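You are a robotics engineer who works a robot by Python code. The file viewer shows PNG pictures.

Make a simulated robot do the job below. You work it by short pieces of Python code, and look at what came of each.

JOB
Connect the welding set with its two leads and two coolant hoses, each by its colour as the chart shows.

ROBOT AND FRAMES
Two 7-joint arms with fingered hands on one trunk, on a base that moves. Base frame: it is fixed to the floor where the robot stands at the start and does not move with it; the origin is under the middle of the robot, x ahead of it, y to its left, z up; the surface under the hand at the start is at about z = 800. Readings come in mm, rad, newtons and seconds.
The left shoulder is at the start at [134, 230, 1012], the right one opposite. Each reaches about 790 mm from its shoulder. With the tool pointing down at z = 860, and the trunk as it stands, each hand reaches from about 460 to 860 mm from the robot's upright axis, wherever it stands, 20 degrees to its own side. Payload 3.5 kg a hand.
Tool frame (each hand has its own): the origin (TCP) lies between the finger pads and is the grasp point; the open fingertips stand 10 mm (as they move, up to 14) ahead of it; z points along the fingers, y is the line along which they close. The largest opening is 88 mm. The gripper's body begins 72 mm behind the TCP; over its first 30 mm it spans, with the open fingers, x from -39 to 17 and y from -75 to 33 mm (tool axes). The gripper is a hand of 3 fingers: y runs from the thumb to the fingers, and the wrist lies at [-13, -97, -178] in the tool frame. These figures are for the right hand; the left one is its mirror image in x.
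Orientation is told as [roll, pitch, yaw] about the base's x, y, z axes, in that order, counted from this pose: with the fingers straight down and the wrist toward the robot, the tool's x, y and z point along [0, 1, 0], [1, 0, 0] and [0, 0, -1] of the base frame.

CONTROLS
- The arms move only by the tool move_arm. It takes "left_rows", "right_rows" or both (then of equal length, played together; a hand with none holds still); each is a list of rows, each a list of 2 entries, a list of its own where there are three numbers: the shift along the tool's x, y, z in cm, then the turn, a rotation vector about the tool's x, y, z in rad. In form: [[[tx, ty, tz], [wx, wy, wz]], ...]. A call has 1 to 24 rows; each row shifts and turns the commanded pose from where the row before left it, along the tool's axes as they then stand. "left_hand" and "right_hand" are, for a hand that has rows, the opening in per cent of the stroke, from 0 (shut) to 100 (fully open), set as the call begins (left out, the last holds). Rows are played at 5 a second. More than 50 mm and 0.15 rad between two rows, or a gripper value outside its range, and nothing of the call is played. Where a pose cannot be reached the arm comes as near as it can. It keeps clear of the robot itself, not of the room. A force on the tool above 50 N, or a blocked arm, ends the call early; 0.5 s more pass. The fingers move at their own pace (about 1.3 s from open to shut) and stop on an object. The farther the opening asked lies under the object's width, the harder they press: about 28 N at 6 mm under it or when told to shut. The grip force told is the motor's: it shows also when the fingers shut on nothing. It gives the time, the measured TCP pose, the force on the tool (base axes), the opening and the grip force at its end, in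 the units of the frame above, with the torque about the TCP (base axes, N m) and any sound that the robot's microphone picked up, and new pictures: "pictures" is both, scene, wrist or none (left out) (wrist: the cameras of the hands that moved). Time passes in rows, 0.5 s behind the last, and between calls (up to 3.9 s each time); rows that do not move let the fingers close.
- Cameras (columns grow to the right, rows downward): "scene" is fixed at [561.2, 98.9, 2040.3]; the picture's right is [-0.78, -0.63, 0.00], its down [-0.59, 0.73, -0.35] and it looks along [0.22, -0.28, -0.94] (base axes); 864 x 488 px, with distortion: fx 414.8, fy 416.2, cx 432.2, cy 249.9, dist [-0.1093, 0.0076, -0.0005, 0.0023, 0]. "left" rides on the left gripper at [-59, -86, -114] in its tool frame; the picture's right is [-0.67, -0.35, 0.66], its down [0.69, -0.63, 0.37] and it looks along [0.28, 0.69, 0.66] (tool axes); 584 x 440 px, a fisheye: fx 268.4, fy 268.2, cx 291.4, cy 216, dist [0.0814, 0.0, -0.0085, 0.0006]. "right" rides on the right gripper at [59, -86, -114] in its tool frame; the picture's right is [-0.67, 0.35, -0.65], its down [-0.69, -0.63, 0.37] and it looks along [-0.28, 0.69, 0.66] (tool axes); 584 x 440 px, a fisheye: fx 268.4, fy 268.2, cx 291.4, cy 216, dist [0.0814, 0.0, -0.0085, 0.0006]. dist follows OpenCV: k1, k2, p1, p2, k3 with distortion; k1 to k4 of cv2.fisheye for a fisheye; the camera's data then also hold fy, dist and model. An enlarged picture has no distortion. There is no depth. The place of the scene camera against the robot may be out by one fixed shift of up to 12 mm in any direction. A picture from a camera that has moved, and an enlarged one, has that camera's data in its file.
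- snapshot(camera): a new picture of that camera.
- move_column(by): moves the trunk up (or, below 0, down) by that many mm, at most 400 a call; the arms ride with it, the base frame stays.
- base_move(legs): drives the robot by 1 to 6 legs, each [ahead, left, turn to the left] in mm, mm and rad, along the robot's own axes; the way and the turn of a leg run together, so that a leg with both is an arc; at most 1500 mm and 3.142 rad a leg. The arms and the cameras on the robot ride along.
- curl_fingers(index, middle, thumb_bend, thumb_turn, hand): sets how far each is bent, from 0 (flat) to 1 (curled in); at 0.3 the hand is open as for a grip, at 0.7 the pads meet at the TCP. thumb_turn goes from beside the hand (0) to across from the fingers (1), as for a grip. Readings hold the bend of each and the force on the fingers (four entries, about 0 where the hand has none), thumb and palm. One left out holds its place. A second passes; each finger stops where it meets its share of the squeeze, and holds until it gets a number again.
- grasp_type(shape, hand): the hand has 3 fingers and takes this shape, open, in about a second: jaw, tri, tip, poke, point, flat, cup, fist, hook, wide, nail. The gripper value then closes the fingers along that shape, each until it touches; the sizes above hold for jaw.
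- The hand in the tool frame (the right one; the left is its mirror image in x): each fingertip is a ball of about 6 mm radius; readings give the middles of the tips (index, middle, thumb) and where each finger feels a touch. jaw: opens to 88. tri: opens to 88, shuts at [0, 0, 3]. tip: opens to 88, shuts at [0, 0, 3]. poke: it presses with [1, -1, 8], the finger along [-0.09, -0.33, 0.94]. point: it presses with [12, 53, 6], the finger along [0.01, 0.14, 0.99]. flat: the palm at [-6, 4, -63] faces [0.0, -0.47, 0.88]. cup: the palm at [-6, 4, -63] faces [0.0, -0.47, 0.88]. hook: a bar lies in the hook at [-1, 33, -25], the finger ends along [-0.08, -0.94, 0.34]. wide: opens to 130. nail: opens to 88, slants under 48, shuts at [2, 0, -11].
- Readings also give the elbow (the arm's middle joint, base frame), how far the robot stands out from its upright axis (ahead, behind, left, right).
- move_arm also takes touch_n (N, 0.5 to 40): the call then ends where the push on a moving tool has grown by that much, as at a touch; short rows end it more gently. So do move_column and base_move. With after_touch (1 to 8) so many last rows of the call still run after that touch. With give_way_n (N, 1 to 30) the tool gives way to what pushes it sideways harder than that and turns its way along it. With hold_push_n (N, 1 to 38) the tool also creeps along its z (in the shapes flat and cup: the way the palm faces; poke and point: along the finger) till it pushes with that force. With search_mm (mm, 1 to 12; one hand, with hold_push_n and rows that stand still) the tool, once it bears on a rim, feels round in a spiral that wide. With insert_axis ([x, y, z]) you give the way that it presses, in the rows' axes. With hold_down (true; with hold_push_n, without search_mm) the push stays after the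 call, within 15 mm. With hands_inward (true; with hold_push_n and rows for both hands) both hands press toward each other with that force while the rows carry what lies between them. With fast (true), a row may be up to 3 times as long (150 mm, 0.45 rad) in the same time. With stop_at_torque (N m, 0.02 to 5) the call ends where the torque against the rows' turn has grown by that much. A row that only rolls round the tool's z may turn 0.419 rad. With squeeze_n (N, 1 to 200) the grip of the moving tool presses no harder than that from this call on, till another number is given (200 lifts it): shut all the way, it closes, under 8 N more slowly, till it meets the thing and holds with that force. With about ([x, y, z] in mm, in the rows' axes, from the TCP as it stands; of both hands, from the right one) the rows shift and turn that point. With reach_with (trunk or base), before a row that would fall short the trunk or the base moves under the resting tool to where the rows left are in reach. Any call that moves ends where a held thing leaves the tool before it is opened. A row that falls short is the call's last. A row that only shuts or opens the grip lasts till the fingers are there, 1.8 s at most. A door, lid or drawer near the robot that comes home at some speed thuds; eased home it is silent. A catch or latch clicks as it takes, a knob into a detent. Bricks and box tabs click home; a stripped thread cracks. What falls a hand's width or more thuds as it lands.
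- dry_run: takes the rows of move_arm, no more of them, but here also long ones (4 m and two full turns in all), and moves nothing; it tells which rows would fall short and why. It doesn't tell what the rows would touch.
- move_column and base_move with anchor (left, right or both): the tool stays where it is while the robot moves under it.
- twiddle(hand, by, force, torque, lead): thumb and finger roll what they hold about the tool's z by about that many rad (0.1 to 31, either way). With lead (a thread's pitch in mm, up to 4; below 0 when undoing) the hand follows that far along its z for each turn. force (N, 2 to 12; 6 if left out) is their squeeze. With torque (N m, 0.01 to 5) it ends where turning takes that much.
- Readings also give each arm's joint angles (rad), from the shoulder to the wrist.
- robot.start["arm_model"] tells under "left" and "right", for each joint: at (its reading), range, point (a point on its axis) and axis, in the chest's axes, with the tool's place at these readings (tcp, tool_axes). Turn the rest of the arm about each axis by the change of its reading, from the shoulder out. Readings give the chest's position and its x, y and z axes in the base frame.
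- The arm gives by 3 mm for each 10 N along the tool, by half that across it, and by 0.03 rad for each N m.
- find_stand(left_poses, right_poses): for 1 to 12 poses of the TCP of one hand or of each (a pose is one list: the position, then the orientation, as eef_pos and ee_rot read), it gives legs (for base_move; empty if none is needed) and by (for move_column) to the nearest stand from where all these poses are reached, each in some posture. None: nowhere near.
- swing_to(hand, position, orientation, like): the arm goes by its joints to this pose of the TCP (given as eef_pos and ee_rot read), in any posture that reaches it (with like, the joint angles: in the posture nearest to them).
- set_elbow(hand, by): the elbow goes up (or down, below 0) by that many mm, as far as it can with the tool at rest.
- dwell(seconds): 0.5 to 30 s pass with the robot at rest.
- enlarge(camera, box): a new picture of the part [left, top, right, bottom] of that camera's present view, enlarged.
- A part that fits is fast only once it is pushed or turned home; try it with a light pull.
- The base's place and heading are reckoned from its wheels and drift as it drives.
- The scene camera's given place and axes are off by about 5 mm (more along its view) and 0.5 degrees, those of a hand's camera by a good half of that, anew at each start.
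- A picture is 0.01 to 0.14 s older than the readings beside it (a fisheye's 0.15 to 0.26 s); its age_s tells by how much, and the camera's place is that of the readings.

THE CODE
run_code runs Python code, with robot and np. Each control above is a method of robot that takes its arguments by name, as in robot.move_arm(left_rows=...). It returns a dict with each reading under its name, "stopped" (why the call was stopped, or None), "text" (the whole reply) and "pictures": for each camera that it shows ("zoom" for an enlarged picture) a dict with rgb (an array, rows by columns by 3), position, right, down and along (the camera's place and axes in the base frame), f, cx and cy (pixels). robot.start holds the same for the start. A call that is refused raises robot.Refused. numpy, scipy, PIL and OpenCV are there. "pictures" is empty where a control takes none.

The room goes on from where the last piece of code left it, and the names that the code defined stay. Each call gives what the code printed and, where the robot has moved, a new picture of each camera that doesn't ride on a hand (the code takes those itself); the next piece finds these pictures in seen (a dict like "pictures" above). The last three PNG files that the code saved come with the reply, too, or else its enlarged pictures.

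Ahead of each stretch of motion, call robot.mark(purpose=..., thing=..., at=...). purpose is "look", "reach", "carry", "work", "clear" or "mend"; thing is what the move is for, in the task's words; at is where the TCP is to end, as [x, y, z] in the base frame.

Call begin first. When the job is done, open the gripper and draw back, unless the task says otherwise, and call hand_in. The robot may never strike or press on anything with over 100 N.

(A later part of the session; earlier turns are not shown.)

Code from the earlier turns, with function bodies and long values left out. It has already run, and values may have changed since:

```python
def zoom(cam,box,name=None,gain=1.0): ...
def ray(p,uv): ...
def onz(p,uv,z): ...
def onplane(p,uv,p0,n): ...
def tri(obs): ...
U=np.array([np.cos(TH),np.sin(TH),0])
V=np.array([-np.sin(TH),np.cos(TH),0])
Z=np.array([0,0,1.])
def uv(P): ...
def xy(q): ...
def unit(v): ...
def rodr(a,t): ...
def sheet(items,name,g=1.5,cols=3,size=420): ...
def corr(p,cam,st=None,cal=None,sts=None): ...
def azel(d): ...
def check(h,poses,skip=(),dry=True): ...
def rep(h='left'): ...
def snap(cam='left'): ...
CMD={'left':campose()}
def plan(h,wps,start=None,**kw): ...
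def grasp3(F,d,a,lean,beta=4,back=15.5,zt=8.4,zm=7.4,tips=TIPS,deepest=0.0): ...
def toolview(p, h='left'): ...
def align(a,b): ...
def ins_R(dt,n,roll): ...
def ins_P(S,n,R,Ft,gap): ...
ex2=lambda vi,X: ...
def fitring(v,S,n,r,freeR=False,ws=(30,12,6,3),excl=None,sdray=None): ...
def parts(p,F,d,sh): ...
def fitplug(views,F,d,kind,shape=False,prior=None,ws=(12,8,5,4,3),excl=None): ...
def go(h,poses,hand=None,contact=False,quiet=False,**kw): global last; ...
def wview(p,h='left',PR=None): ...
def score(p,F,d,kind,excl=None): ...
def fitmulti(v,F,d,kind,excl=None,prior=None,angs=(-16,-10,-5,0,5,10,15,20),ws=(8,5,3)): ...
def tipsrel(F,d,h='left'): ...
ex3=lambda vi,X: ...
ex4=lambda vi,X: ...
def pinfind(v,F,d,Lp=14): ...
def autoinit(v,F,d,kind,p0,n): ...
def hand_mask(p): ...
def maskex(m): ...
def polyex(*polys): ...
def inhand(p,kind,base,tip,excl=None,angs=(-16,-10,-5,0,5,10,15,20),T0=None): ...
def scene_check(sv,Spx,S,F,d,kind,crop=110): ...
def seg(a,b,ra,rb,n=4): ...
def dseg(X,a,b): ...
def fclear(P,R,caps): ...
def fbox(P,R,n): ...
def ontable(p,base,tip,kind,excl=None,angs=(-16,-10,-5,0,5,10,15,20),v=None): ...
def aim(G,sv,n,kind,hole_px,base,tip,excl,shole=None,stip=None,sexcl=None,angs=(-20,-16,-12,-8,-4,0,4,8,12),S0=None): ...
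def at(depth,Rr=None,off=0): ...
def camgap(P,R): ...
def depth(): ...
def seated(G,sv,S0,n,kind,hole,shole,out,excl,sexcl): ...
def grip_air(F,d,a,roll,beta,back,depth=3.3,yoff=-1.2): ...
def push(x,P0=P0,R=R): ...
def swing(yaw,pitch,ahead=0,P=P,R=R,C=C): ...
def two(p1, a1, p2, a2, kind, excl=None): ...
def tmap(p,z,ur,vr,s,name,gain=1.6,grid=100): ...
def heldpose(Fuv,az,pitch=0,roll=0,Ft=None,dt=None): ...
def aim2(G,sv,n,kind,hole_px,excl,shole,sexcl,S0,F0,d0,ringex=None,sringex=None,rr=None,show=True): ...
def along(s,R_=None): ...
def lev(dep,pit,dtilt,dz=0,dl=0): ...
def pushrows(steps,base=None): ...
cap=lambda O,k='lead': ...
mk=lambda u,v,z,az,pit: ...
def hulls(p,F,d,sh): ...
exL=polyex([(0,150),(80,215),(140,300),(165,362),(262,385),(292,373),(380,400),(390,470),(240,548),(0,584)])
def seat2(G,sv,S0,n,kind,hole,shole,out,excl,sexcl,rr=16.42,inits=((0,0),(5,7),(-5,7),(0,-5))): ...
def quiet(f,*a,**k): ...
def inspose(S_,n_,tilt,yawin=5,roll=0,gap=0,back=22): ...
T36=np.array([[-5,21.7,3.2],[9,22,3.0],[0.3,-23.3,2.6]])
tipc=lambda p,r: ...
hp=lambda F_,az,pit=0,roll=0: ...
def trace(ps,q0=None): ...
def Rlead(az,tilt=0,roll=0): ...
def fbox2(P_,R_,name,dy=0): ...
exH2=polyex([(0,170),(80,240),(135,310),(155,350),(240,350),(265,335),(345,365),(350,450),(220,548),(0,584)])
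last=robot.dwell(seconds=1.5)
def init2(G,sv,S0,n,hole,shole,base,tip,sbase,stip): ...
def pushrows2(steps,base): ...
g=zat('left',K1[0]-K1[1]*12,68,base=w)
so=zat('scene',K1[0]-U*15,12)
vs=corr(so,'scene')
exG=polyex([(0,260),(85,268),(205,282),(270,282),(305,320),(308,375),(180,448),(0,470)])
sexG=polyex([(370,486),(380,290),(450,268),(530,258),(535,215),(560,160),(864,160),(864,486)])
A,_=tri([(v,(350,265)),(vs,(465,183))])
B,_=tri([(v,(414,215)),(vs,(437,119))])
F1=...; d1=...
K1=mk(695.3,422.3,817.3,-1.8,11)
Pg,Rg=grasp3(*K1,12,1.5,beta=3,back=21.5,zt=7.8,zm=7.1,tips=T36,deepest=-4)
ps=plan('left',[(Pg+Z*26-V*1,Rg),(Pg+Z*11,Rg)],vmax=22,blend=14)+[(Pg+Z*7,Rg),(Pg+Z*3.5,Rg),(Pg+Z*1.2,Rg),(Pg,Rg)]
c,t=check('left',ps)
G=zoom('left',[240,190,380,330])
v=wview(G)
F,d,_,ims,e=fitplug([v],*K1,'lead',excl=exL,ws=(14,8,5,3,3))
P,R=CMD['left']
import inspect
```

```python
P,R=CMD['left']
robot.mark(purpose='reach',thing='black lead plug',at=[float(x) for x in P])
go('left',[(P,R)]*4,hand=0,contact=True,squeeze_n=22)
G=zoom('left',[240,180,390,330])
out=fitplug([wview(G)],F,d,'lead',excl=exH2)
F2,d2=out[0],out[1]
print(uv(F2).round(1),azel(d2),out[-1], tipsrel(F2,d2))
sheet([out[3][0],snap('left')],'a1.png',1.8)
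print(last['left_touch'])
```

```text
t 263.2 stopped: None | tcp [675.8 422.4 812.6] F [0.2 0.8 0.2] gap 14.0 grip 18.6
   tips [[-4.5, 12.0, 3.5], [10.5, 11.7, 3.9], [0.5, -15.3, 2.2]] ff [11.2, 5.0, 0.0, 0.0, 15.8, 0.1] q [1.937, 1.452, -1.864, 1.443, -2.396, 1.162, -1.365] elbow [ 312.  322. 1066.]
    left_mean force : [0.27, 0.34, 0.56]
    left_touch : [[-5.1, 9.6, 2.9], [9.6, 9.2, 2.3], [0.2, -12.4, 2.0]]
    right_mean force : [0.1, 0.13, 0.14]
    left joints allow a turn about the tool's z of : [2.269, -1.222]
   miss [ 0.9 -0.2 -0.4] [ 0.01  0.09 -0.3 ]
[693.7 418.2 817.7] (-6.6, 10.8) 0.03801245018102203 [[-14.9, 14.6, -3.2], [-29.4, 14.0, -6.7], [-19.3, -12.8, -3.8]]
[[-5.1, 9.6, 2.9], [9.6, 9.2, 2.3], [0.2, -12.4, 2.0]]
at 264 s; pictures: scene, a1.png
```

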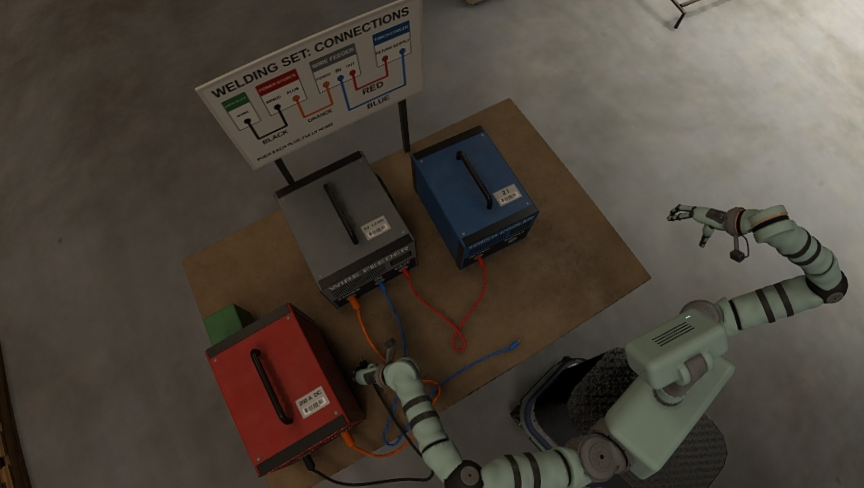

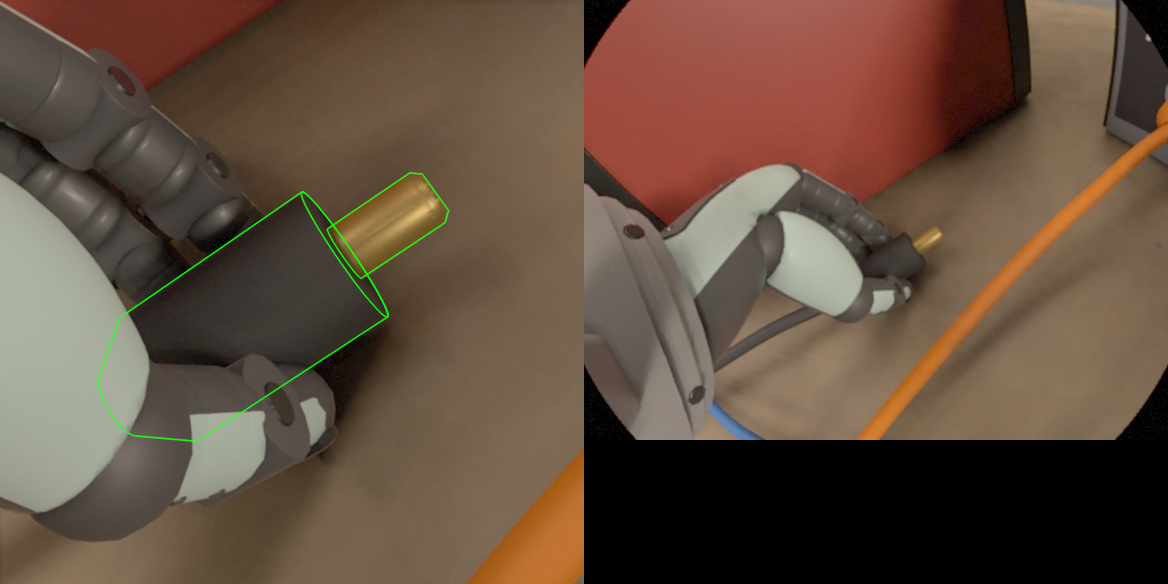

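```python
P,R=CMD['left']; Ft=R.T@(F2-P); dt=R.T@d2; FtK,dtK=Ft.copy(),dt.copy(); print(Ft,dt)
z=zoom('scene',[270,300,540,488],'a1.png',1.8)
sc=snap('scene')
for nm,px in dict(o1=(347,437),o2=(380,455),o3=(410,440),o4=(437,385),b1=(385,440),b2=(395,400)).items():
    print(nm,uv(onz(corr(sc,'scene'),px,810)).round(0))
```

```text
[-19.399  -2.906   2.967] [-0.978 -0.028  0.209]
o1 [529. 559. 810.]
o2 [443. 500. 810.]
o3 [437. 409. 810.]
o4 [528. 269. 810.]
b1 [470. 469. 810.]
b2 [551. 393. 810.]
at 264 s; pictures: a1.png
```

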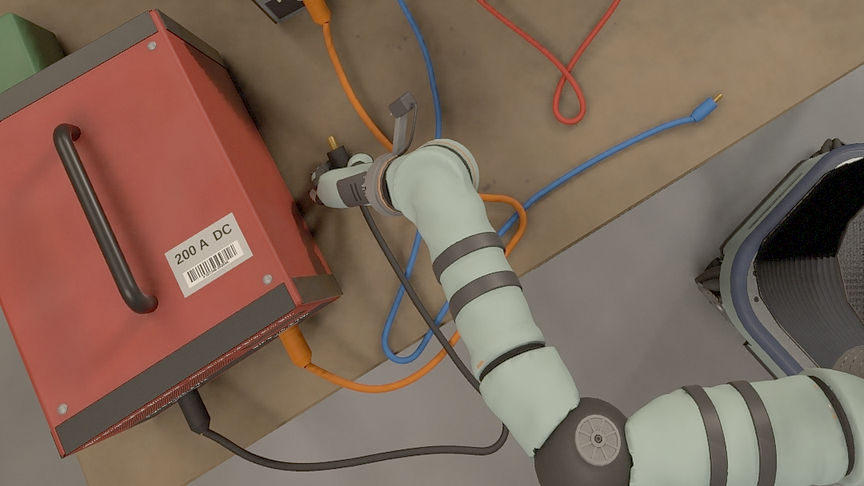

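```python
P,R=CMD['left']
wps=[(P+np.array([0,0,85.])-U*10,R),(xy([560,375,1050]),Rlead(20,15,-45)),(xy([478,320,1130]),Rlead(45,15,-68))]
ps=plan('left',wps,vmax=30,wmax=0.11,blend=60)
check('left',ps,skip=('table',)); print(trace(ps)[0])
print([uv(p).round(0).tolist() for p,_ in ps])
print([fbox2(p,r,'power') for p,r in ps])
print([azel(r@dtK) for p,r in ps])
```

```text
19 rows; least clearance (14.3, 'power', 5, 0) | every row is in reach
[0.51, 0.52, 0.54, 0.58, 0.61, 0.69, 0.71, 0.76, 0.77, 0.76, 0.78, 0.69, 0.65, 0.64, 0.64, 0.65, 0.59, 0.56, 0.54]
[[674.0, 423.0, 820.0], [672.0, 423.0, 841.0], [668.0, 423.0, 870.0], [662.0, 421.0, 896.0], [652.0, 417.0, 916.0], [640.0, 411.0, 934.0], [627.0, 406.0, 952.0], [615.0, 400.0, 970.0], [603.0, 394.0, 988.0], [590.0, 389.0, 1006.0], [578.0, 383.0, 1024.0], [565.0, 377.0, 1042.0], [552.0, 369.0, 1058.0], [537.0, 359.0, 1073.0], [522.0, 350.0, 1087.0], [507.0, 340.0, 1101.0], [493.0, 330.0, 1116.0], [482.0, 323.0, 1126.0], [478.0, 320.0, 1130.0]]
[14.3, 14.3, 14.3, 15.5, 19.0, 24.0, 29.5, 31.6, 34.2, 37.2, 40.8, 46.7, 61.2, 81.6, 103.0, 123.7, 145.2, 161.5, 167.2]
[(-6.6, 10.8), (-6.6, 10.8), (-6.6, 10.8), (-5.6, 11.0), (-3.0, 11.2), (0.5, 11.1), (4.0, 10.7), (7.4, 10.0), (10.7, 9.0), (13.9, 7.6), (16.9, 6.0), (19.9, 4.4), (23.7, 3.8), (28.3, 4.1), (33.1, 4.2), (37.8, 4.0), (42.5, 3.4), (46.0, 2.8), (47.1, 2.6)]
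at 264 s; pictures: scene
```

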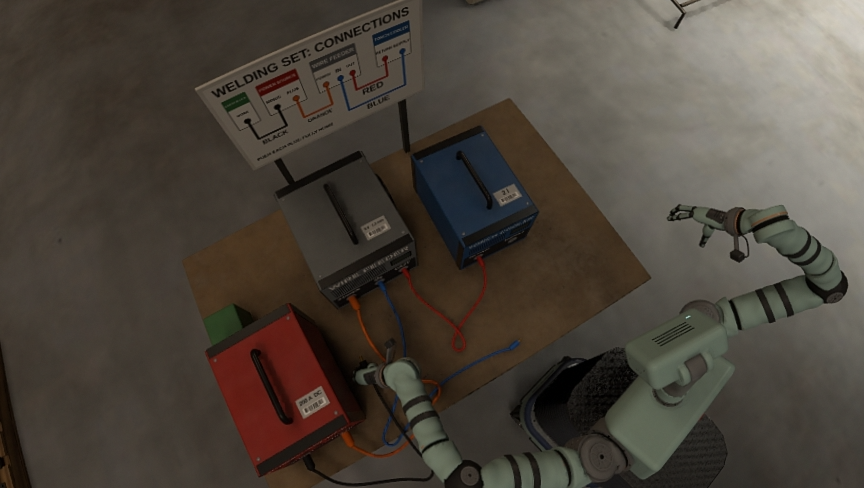

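```python
robot.mark(purpose='carry',thing='black lead plug to earth block WORK',at=[float(x) for x in ps[-1][0]])
go('left',ps,squeeze_n=22)
G=zoom('left',[240,180,390,330]); P,R=CMD['left']
out=fitplug([wview(G)],P+R@Ft,R@dt,'lead',excl=exH2)
F2,d2=out[0],out[1]
print(uv(F2).round(1),azel(d2),out[-1], tipsrel(F2,d2), R.T@(F2-P),R.T@d2)
sheet([out[3][0],snap('left')],'a1.png',1.8)
print(last['left_touch'])
```

```text
t 268.7 stopped: None | tcp [ 479.   318.7 1130.5] F [-0.6  0.2 -1.4] gap 6.3 grip 21.7
   tips [[-4.8, 3.1, 1.9], [9.4, 1.6, -0.1], [0.4, -3.7, -0.7]] ff [15.9, 0.0, 0.1, 0.0, 11.7, 0.1] q [2.578, 2.019, -1.475, 1.62, -1.843, 2.206, -1.246] elbow [ 142.  337. 1089.]
    left_touch : [[-4.3, 11.9, -18.3], None, [-2.2, -10.5, -15.9]]
    left joints allow a turn about the tool's z of : [2.269, -4.189]
   miss [ 1.5 -0.7 -0.2] [-0.22  0.04  0.05]
[ 490.3  337.6 1140.4] (44.4, 4.3) 0.07826847098006029 [[-16.5, -4.6, -12.4], [-30.6, -6.9, -10.6], [-21.7, -6.1, -5.3]] [-22.22   -7.883  -2.971] [-0.968 -0.075  0.24 ]
[[-4.3, 11.9, -18.3], None, [-2.2, -10.5, -15.9]]
at 272 s; pictures: scene, a1.png
```

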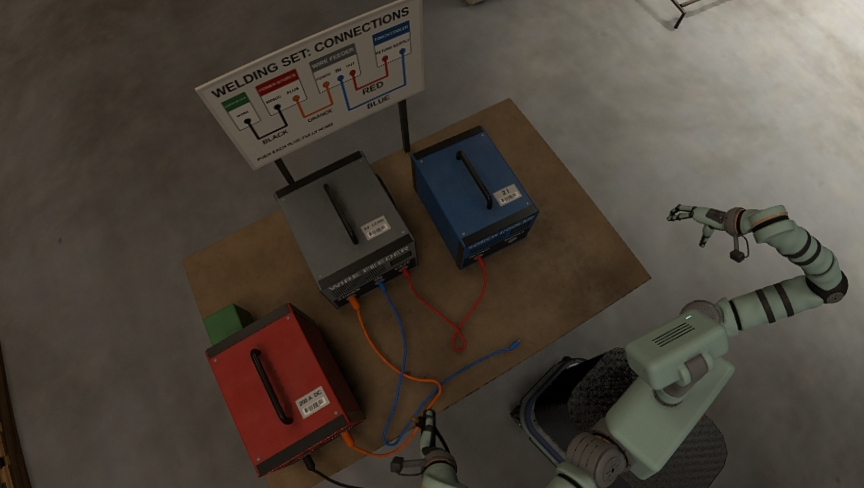

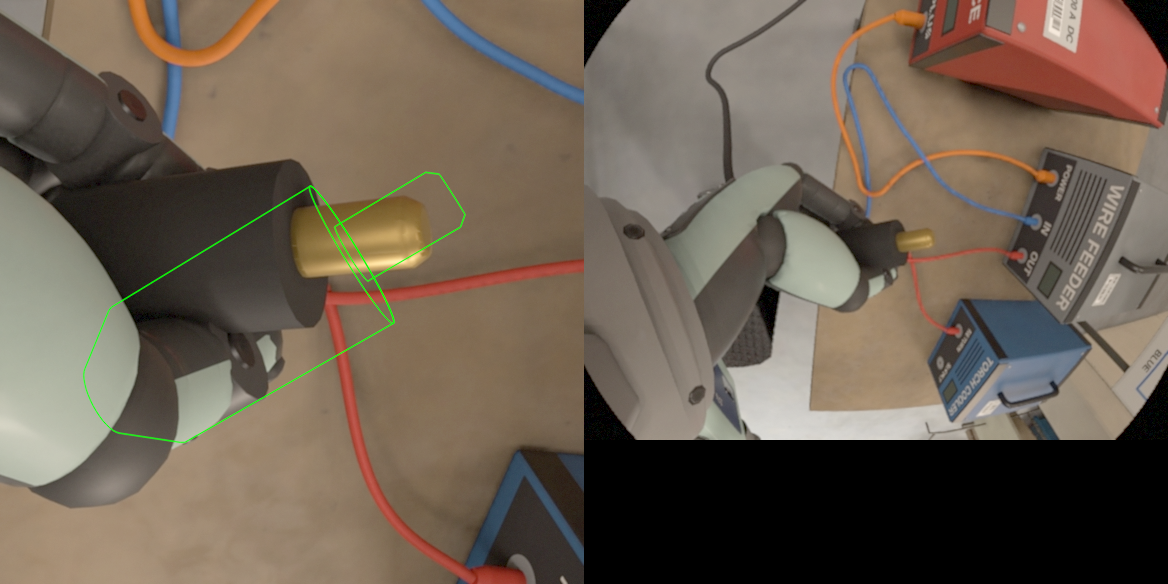

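```python
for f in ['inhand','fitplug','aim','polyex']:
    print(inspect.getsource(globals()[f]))
G=zoom('left',[230,170,380,320],'a2.png',1.8)
print(last['left_bend'],last['left_wrist_torque'])
```

```text
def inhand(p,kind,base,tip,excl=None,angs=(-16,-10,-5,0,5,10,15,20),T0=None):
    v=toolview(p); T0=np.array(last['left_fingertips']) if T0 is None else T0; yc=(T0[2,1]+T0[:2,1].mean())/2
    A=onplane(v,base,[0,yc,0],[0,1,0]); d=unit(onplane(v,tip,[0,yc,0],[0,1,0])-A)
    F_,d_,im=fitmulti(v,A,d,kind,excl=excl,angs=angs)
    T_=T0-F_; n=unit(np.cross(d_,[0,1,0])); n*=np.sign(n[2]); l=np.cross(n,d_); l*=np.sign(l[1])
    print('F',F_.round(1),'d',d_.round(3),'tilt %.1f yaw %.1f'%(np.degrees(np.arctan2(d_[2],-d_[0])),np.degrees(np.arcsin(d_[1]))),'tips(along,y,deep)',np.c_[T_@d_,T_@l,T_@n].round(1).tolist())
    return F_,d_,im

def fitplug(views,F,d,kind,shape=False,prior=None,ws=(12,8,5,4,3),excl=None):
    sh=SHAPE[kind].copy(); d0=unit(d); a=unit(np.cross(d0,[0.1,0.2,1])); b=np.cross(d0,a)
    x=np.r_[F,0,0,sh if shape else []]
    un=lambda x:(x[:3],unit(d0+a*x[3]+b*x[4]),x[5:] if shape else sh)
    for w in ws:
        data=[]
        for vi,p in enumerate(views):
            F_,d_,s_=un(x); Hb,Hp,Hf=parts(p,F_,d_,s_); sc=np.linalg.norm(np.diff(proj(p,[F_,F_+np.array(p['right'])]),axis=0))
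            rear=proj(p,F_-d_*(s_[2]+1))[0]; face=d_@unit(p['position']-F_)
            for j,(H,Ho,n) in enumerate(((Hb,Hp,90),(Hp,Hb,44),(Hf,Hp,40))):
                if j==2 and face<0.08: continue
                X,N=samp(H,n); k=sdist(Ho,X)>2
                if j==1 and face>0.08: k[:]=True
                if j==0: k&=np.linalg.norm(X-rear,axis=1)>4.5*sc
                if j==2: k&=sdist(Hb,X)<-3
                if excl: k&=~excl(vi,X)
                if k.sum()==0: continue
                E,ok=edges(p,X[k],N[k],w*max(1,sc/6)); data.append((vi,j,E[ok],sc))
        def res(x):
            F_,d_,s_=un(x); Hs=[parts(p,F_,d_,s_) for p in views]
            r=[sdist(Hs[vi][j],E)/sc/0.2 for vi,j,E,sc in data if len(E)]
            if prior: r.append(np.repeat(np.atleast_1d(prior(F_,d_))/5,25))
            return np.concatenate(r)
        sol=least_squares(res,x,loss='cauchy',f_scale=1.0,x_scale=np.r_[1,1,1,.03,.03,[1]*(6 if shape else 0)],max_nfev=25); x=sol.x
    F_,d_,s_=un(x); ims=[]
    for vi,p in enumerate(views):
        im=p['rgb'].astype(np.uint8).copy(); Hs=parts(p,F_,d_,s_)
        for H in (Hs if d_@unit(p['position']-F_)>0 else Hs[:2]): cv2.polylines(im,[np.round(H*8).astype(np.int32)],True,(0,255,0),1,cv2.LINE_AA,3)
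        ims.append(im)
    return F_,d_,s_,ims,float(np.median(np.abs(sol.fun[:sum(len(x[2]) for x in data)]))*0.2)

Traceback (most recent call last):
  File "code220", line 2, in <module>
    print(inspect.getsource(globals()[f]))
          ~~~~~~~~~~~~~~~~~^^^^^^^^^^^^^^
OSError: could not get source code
at 272 s; pictures: none, as the robot has not moved
```

```python
G=zoom('left',[240,180,390,330],'a2.png',1.8)
v=toolview(G)
c0=np.array([-3.2,0.7,-17.])
# pin base and tip pixels read from the previous picture (same box)
A=onplane(v,(300,243),c0,[0,1,0]); B=onplane(v,(432,232),c0,[0,1,0]); print(A,B,np.linalg.norm(B-A),unit(B-A))
exI=lambda vi,X: (X[:,0]<110)|((X[:,1]>300)&(X[:,0]<170))
res=[]
for yw in (-20,-10,0,10,20):
    d0=unit(unit(B-A)+np.array([0,np.tan(np.radians(yw)),0]))
    o=fitplug([v],A,d0,'lead',excl=exI,ws=(14,10,6,4,3,3))
    print(yw,o[0].round(1),o[1].round(3),round(o[-1],3),round(score(v,o[0],o[1],'lead',exI)))
    res.append(o)
o=max(res,key=lambda o:score(v,o[0],o[1],'lead',exI))
sheet([o[3][0],G],'a1.png',1.8)
print(last['left_bend'],last['left_wrist_torque'])
```

```text
[-15.819   0.7    -1.275] [-28.109   0.7    20.149] 24.69940113540993 [-0.498  0.     0.867]
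-20 [-17.   -6.2 -12.2] [-0.404 -0.236  0.884] 0.096 48
-10 [-15.1  -1.   -0.5] [-0.403 -0.136  0.905] 0.133 40
0 [-17.1  -1.2  -7.2] [-0.411  0.083  0.908] 0.114 32
10 [-12.5  13.7  18.5] [-0.507  0.255  0.823] 0.156 52
20 [-13.6   7.8   9.8] [-0.406  0.375  0.834] 0.057 28
[0.71, 0.72, 0.66, 1.0] [-0.01, -0.04, -0.01]
at 276 s; pictures: a2.png, a1.png
```

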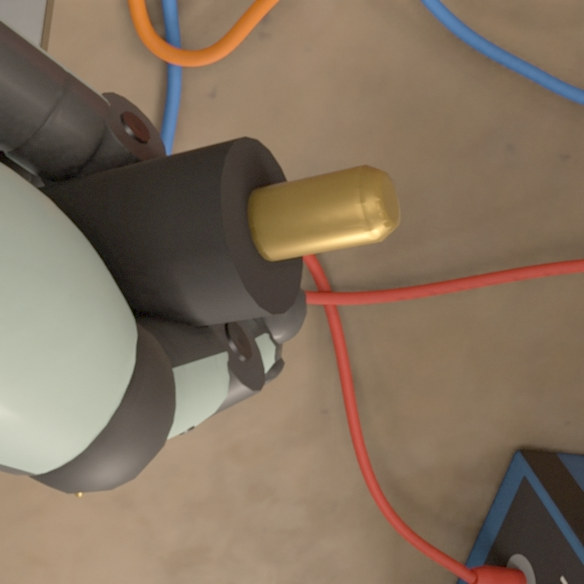

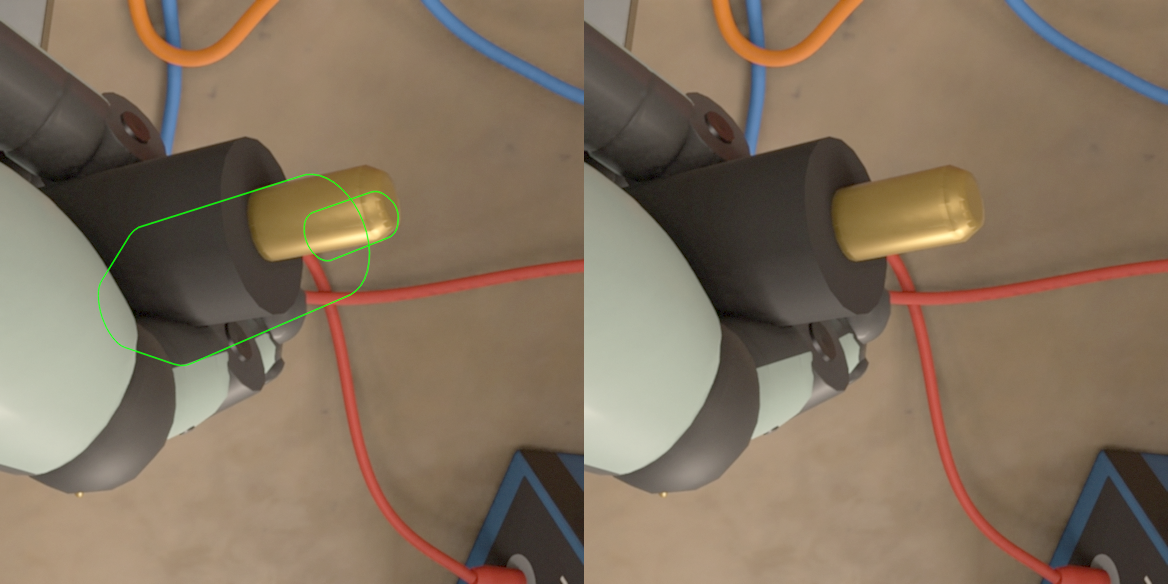

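```python
r=robot.enlarge(camera='left',box=[240,180,390,330]); G=r['pictures']['zoom']
print([k for k in r.keys()][:8])
if 'left_touch' not in r: r=robot.dwell(seconds=0.5)
last=r; rep('left'); print(r['left_touch'],r['left_bend'])
v=toolview(G)
res=[]
for y0 in (-8,0):
  for yw in (-25,-12,0):
    A=onplane(v,(272,224),[0,y0,0],[0,1,0]); nrm=np.cross(ray(v,(272,224))[0],ray(v,(383,203))[0])
    d0=unit(np.cross(nrm,[0,1,0])); d0*=-np.sign(d0[0]); d0=rodr(unit(nrm),np.radians(yw))@d0
    A=np.array(v['position'])+ray(v,(272,224))[0]*(120 if y0 else 130)
    o=fitplug([v],A,d0,'lead',excl=exI,ws=(14,10,6,4,3,3))
    print(yw,A.round(1),d0.round(2),o[0].round(1),o[1].round(3),round(o[-1],3),round(score(v,o[0],o[1],'lead',exI)))
    res.append(o)
o=max(res,key=lambda o:score(v,o[0],o[1],'lead',exI))
sheet([o[3][0],snap('left')],'a1.png',1.8)
```

```text
['stopped', 'text', '3.61 times; it has an f, cx and cy of its own', 'pictures']
t 281.6 stopped: None | tcp [ 479.1  318.8 1130.5] F [-0.   1.5 -0.7] gap 0.0 grip 22.1
   tips [[-3.5, -4.0, 1.5], [8.8, 0.5, 1.1], [3.0, -2.1, -0.3]] ff [13.1, 0.0, 0.1, 0.0, 10.7, 0.0] q [2.578, 2.019, -1.475, 1.62, -1.843, 2.206, -1.246] elbow [ 142.  337. 1089.]
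    left_mean force : [0.46, 0.37, -1.07]
    left_touch : [[-5.5, 10.7, -32.5], None, [-1.9, -13.0, -29.1]]
    right_mean force : [0.06, 0.13, 0.03]
[[-5.5, 10.7, -32.5], None, [-1.9, -13.0, -29.1]] [0.73, 0.72, 0.7, 1.0]
-25 [-22.4 -11.4 -23.9] [-0.32  0.28  0.91] [-24.2 -17.  -33.4] [-0.573  0.204  0.794] 0.11 101
-12 [-22.4 -11.4 -23.9] [-0.49  0.14  0.86] [-21.9  -9.1 -24. ] [-0.572  0.113  0.812] 0.136 74
0 [-22.4 -11.4 -23.9] [-0.62  0.    0.78] [-21.2  -7.9 -21.9] [-0.536  0.111  0.837] 0.09 64
-25 [-19.5  -5.4 -16.5] [-0.32  0.28  0.91] [-19.3  -4.7 -17.7] [-0.352  0.252  0.902] 0.123 43
-12 [-19.5  -5.4 -16.5] [-0.49  0.14  0.86] [-21.2  -8.1 -22.1] [-0.534  0.113  0.838] 0.1 63
0 [-19.5  -5.4 -16.5] [-0.62  0.    0.78] [-21.   -8.  -22.3] [-0.562  0.083  0.823] 0.113 66
at 286 s; pictures: scene, a1.png
```

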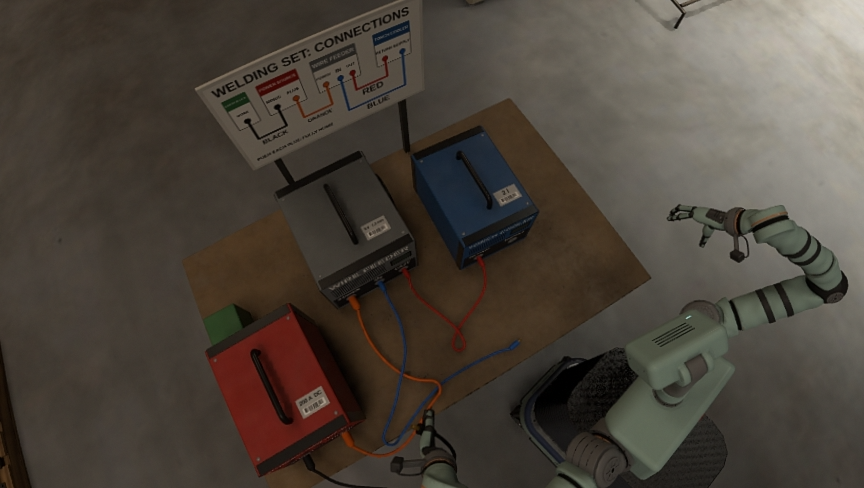

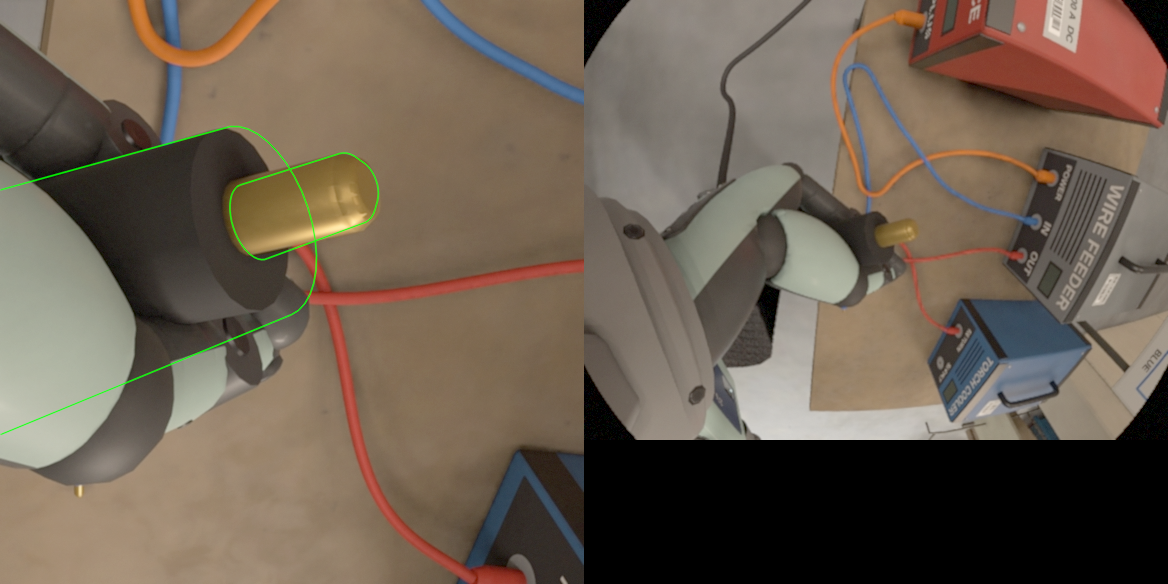

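```python
G=zoom('left',[240,180,390,330],'a2.png',1.8); v=toolview(G)
exI=lambda vi,X: (X[:,0]<100)|((X[:,1]>280)&(X[:,0]<170))
def fitpx(v,base,tip,dist,yws,excl,kind='lead'):
    res=[]; r1=ray(v,base)[0]; r2=ray(v,tip)[0]; t=unit(r2-r1*(r1@r2))
    for ds in dist:
        for a in yws:
            A=np.array(v['position'])+r1*ds; d0=t*np.cos(np.radians(a))-r1*np.sin(np.radians(a))
            o=fitplug([v],A,d0,kind,excl=excl,ws=(14,10,6,4,3,3)); s=score(v,o[0],o[1],kind,excl)
            print(ds,a,o[0].round(1),o[1].round(3),round(o[-1],3),round(s)); res.append((s,o))
    return max(res,key=lambda t:t[0])[1]
o=fitpx(v,(245,215),(355,190),(112,122),(15,25,35),exI)
sheet([o[3][0],G],'a1.png',1.8)
```

```text
112 15 [-25.  -22.  -42.7] [-0.766 -0.142  0.627] 0.143 69
112 25 [-23.6 -17.4 -37.8] [-0.82  -0.525  0.23 ] 0.138 83
112 35 [-26.2 -19.7 -38.3] [-0.779 -0.627  0.005] 0.061 73
122 15 [-20.1  -9.9 -28.8] [-0.884 -0.37   0.284] 0.121 33
122 25 [-22.3 -16.1 -37.4] [-0.814 -0.481  0.326] 0.167 104
122 35 [-21.8 -12.8 -31.1] [-0.839 -0.543  0.03 ] 0.126 37
at 291 s; pictures: a2.png, a1.png
```

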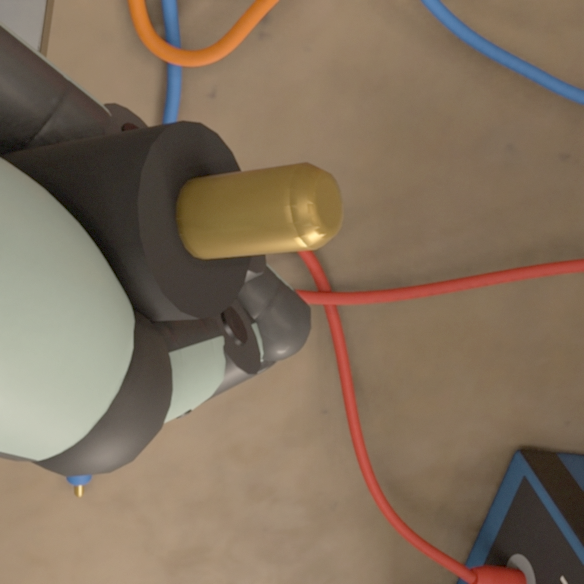

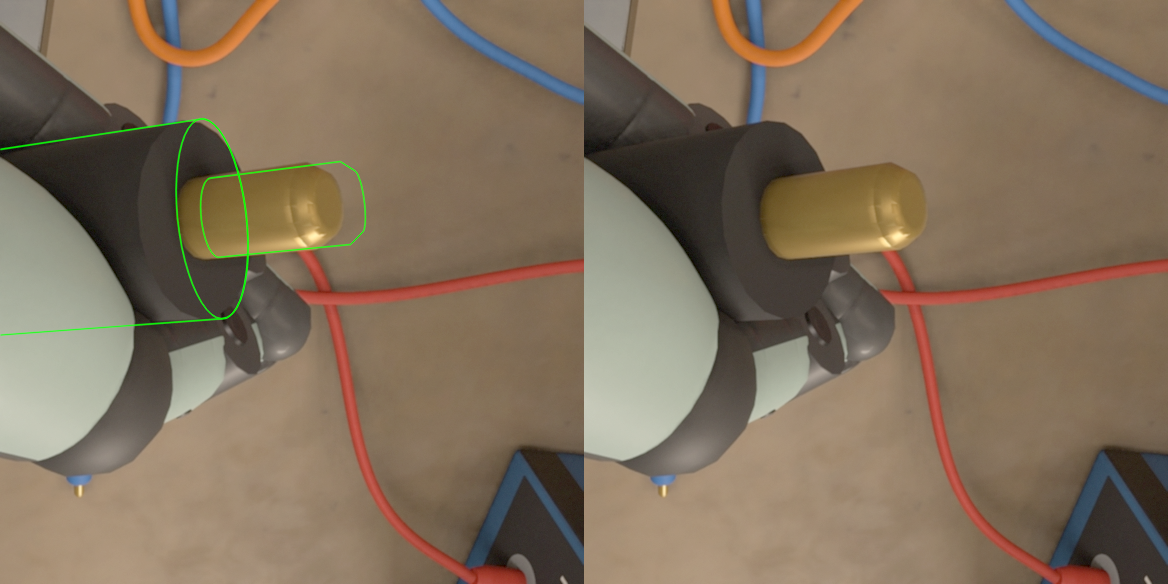

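```python
robot.mark(purpose='mend',thing='black lead plug (creeping in the fingers)',at=[float(x) for x in CMD['left'][0]])
last=robot.curl_fingers(index=1.0,middle=1.0,hand='left')
rep('left'); print(last['left_touch'],last['left_bend'])
G=zoom('left',[220,140,370,290])
sheet([G,snap('left')],'a1.png',1.8)
```

```text
t 292.4 stopped: None | tcp [ 479.1  318.8 1130.5] F [ 0.1 -0.5 -0.1] gap 0.0 grip 3.8
   tips [[-8.3, 14.2, 5.8], [9.2, -17.9, -18.5], [-5.1, 9.4, -3.6]] ff [0.1, 4.0, 0.0, 0.0, 3.5, 0.0] q [2.578, 2.019, -1.475, 1.62, -1.843, 2.206, -1.246] elbow [ 142.  337. 1089.]
    left_mean force : [0.25, 0.29, -0.79]
    left_touch : [None, [8.5, 15.7, -42.4], [-5.3, -7.4, -33.7]]
    right_mean force : [0.12, 0.11, 0.29]
[None, [8.5, 15.7, -42.4], [-5.3, -7.4, -33.7]] [0.59, 0.84, 0.81, 1.0]
at 293 s; pictures: scene, a1.png
```

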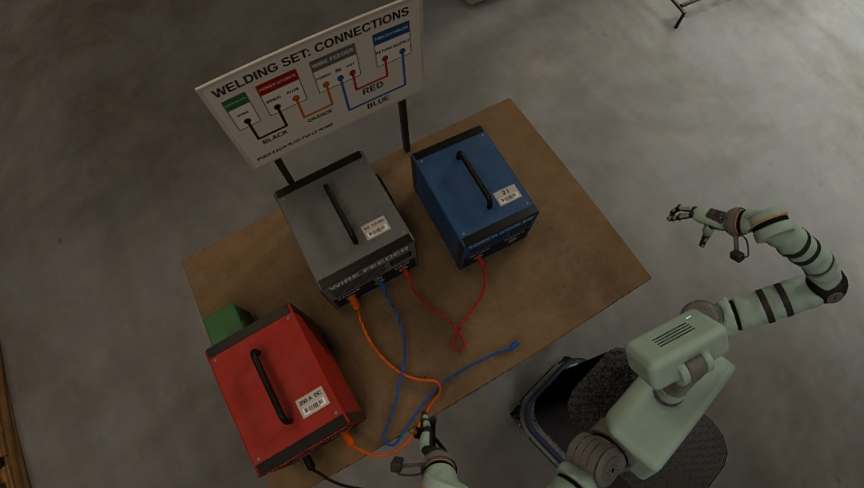

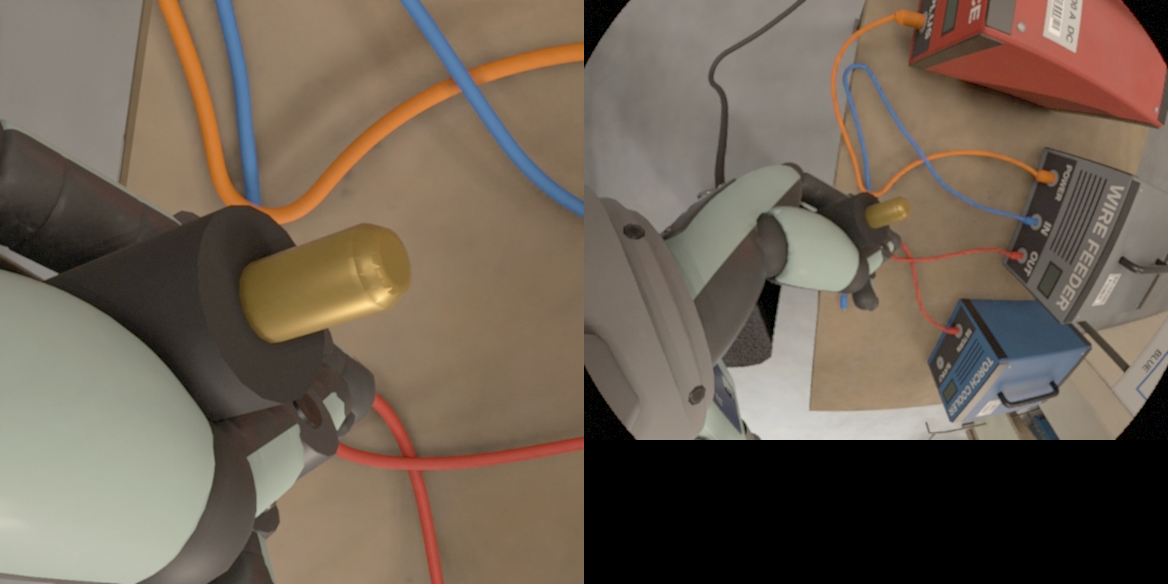

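```python
last=robot.curl_fingers(thumb_bend=1.0,hand='left')
rep('left'); print(last['left_touch'],last['left_bend'])
G=zoom('left',[220,140,370,290])
sheet([G,snap('left')],'a1.png',1.8)
```

```text
t 293.5 stopped: None | tcp [ 479.   318.8 1130.5] F [ 0.   0.4 -1.1] gap 0.0 grip 1.9
   tips [[-7.6, 16.5, 5.7], [8.0, -19.5, -21.4], [-5.4, 11.9, -7.4]] ff [0.0, 2.0, 0.0, 0.0, 2.3, 0.1] q [2.578, 2.019, -1.475, 1.62, -1.843, 2.206, -1.246] elbow [ 142.  337. 1089.]
    left_mean force : [0.14, 0.35, -0.99]
    left_touch : [None, [8.1, 15.8, -43.8], [-3.2, -6.9, -33.9]]
    right_mean force : [-0.05, 0.11, -0.42]
[None, [8.1, 15.8, -43.8], [-3.2, -6.9, -33.9]] [0.56, 0.85, 0.79, 1.0]
at 294 s; pictures: scene, a1.png
```

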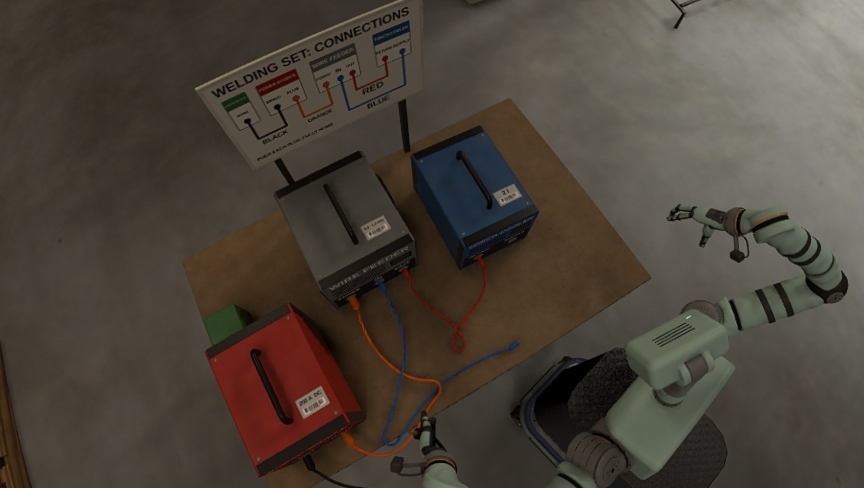

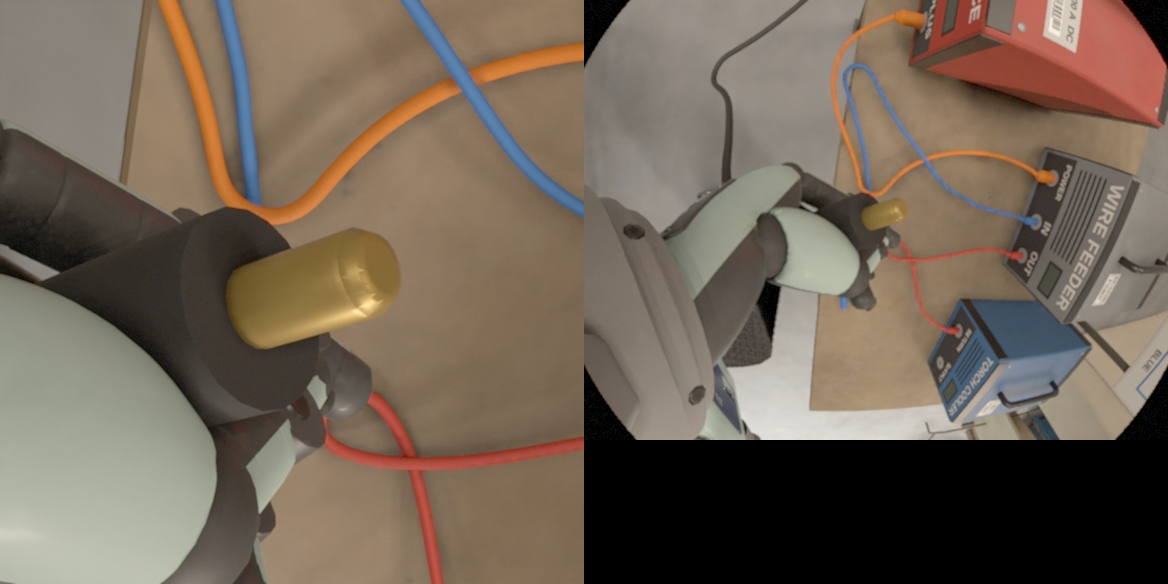

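```python
last=robot.curl_fingers(index=0.42,hand='left')
rep('left'); print(last['left_touch'],last['left_bend'])
ff=last['left_finger forces']
if ff[4]<10:
    last=robot.curl_fingers(thumb_bend=1.0,hand='left')
    rep('left'); print(last['left_touch'],last['left_bend'])
G=zoom('left',[220,140,370,290])
sheet([G,snap('left')],'a1.png',1.8)
```

```text
t 294.5 stopped: None | tcp [ 479.   318.7 1130.5] F [-0.8  1.  -0.6] gap 10.4 grip 2.1
   tips [[-5.3, 34.5, 4.5], [7.5, -18.9, -26.3], [-8.5, 21.9, -17.4]] ff [0.0, 2.2, 0.0, 0.1, 2.1, 0.0] q [2.578, 2.019, -1.475, 1.62, -1.843, 2.206, -1.246] elbow [ 142.  337. 1089.]
    left_mean force : [0.1, 0.38, -1.09]
    left_touch : [None, [7.8, 16.2, -44.0], [-7.0, -4.9, -40.4]]
    right_mean force : [0.11, -0.28, -0.11]
[None, [7.8, 16.2, -44.0], [-7.0, -4.9, -40.4]] [0.43, 0.87, 0.91, 0.97]
t 295.5 stopped: None | tcp [ 479.   318.8 1130.5] F [-0.3 -0.2 -0.7] gap 15.3 grip 3.2
   tips [[-4.9, 38.3, 1.9], [5.0, -17.8, -30.0], [-12.8, 28.8, -23.6]] ff [0.0, 2.8, 0.1, 0.1, 3.2, 0.0] q [2.578, 2.019, -1.475, 1.62, -1.843, 2.206, -1.246] elbow [ 142.  337. 1089.]
    left_mean force : [-0.02, 0.29, -0.97]
    left_touch : [None, [8.1, 16.3, -46.0], [-9.4, -0.9, -42.5]]
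    right_mean force : [-0.04, 0.07, -0.09]
[None, [8.1, 16.3, -46.0], [-9.4, -0.9, -42.5]] [0.41, 0.9, 1.0, 0.89]
at 296 s; pictures: scene, a1.png
```

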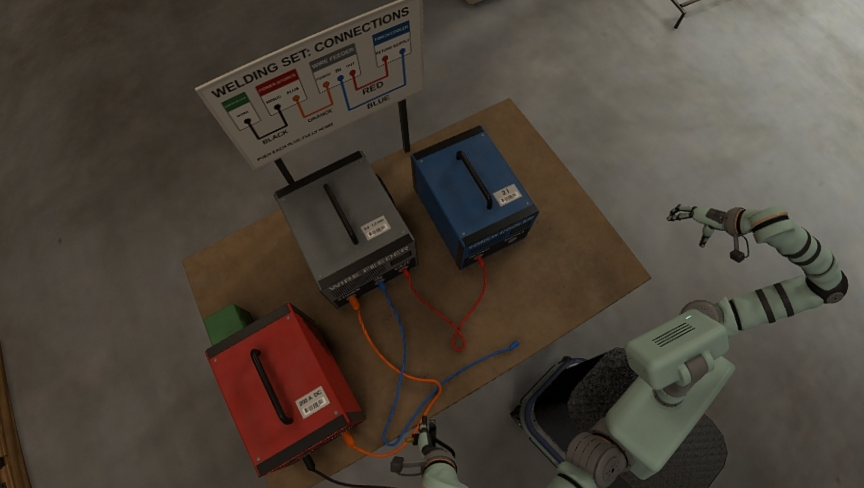

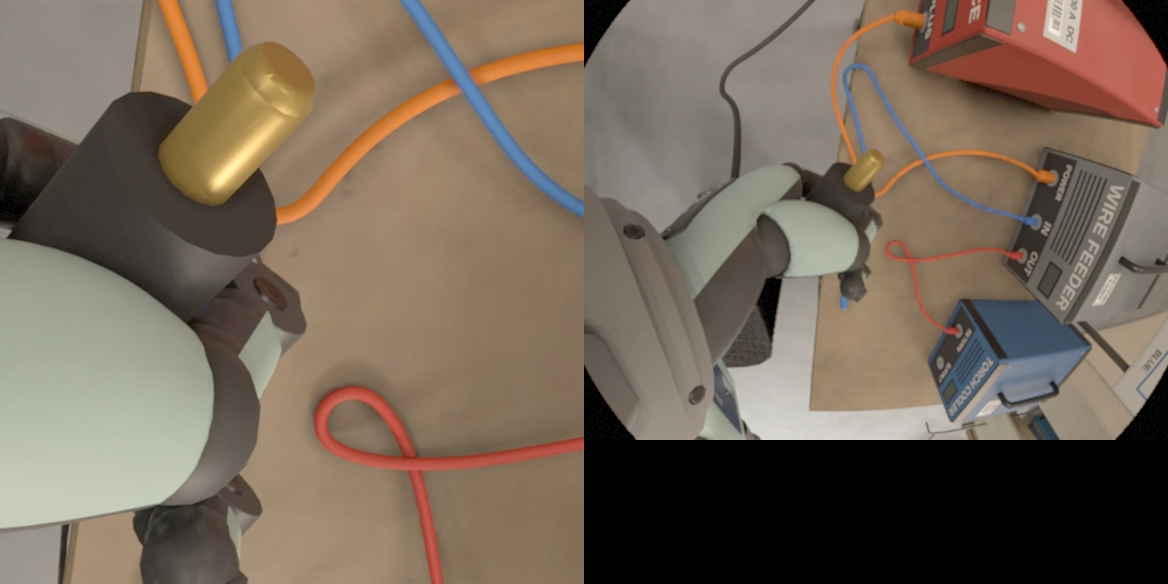

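```python
G=zoom('left',[220,130,370,280]); v=toolview(G)
exJ=lambda vi,X: (X[:,1]>255+0.35*np.maximum(0,X[:,0]-60))|(X[:,0]<25)
o=fitpx(v,(205,200),(272,120),(104,112),(30,38,46),exJ)
sheet([o[3][0],G],'a1.png',1.8)
```

```text
104 30 [-30.6   0.4 -53.7] [-0.953 -0.252 -0.171] 0.076 257
104 38 [-30.6   0.4 -53.7] [-0.952 -0.253 -0.172] 0.073 257
104 46 [-30.6   0.4 -53.7] [-0.953 -0.252 -0.171] 0.074 258
112 30 [-30.6   0.4 -53.7] [-0.952 -0.253 -0.171] 0.076 258
112 38 [-30.6   0.3 -53.7] [-0.953 -0.252 -0.172] 0.078 257
112 46 [-30.6   0.4 -53.7] [-0.953 -0.251 -0.171] 0.072 256
at 296 s; pictures: a1.png
```

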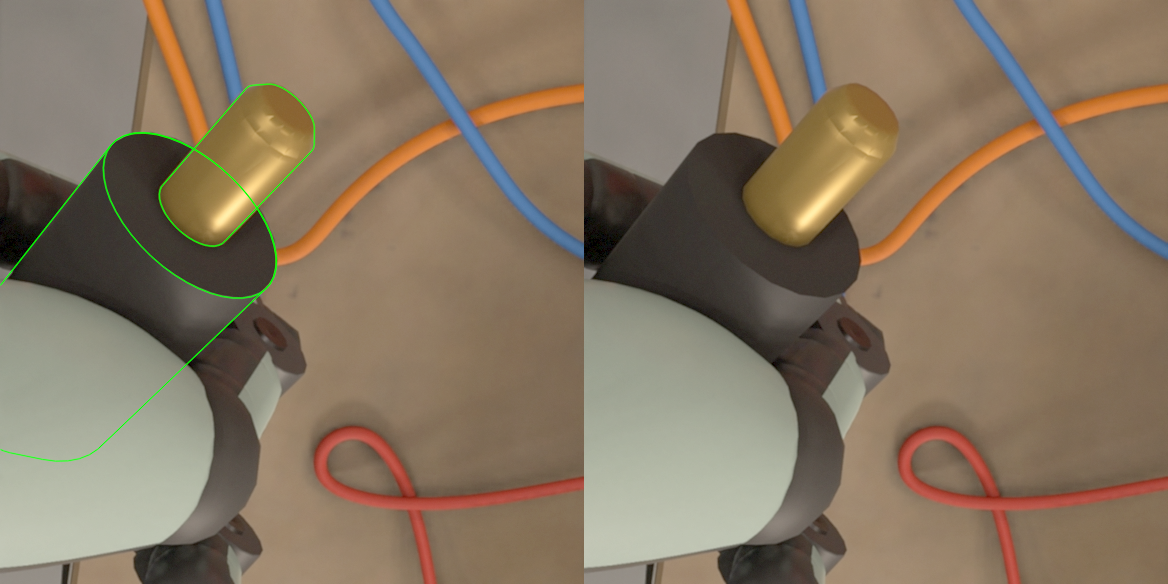

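```python
last=robot.curl_fingers(middle=1.0,thumb_turn=0.76,hand='left')
rep('left'); print(last['left_touch'],last['left_bend'])
G=zoom('left',[220,120,380,280])
sheet([G,snap('left')],'a1.png',1.8)
```

```text
t 296.9 stopped: None | tcp [ 479.   318.8 1130.5] F [ 0.5  0.5 -0.9] gap 16.4 grip 2.5
   tips [[-5.1, 36.7, 3.2], [8.0, -15.3, -32.7], [-16.8, 30.1, -24.5]] ff [0.0, 2.6, 0.0, 0.0, 2.2, 0.0] q [2.578, 2.019, -1.475, 1.62, -1.843, 2.206, -1.246] elbow [ 142.  337. 1089.]
    left_mean force : [0.49, 0.34, -0.65]
    left_touch : [None, [6.7, 17.9, -45.7], [-12.1, 0.0, -42.7]]
    right_mean force : [0.14, -0.1, -0.06]
[None, [6.7, 17.9, -45.7], [-12.1, 0.0, -42.7]] [0.41, 0.9, 1.0, 0.86]
at 297 s; pictures: scene, a1.png
```

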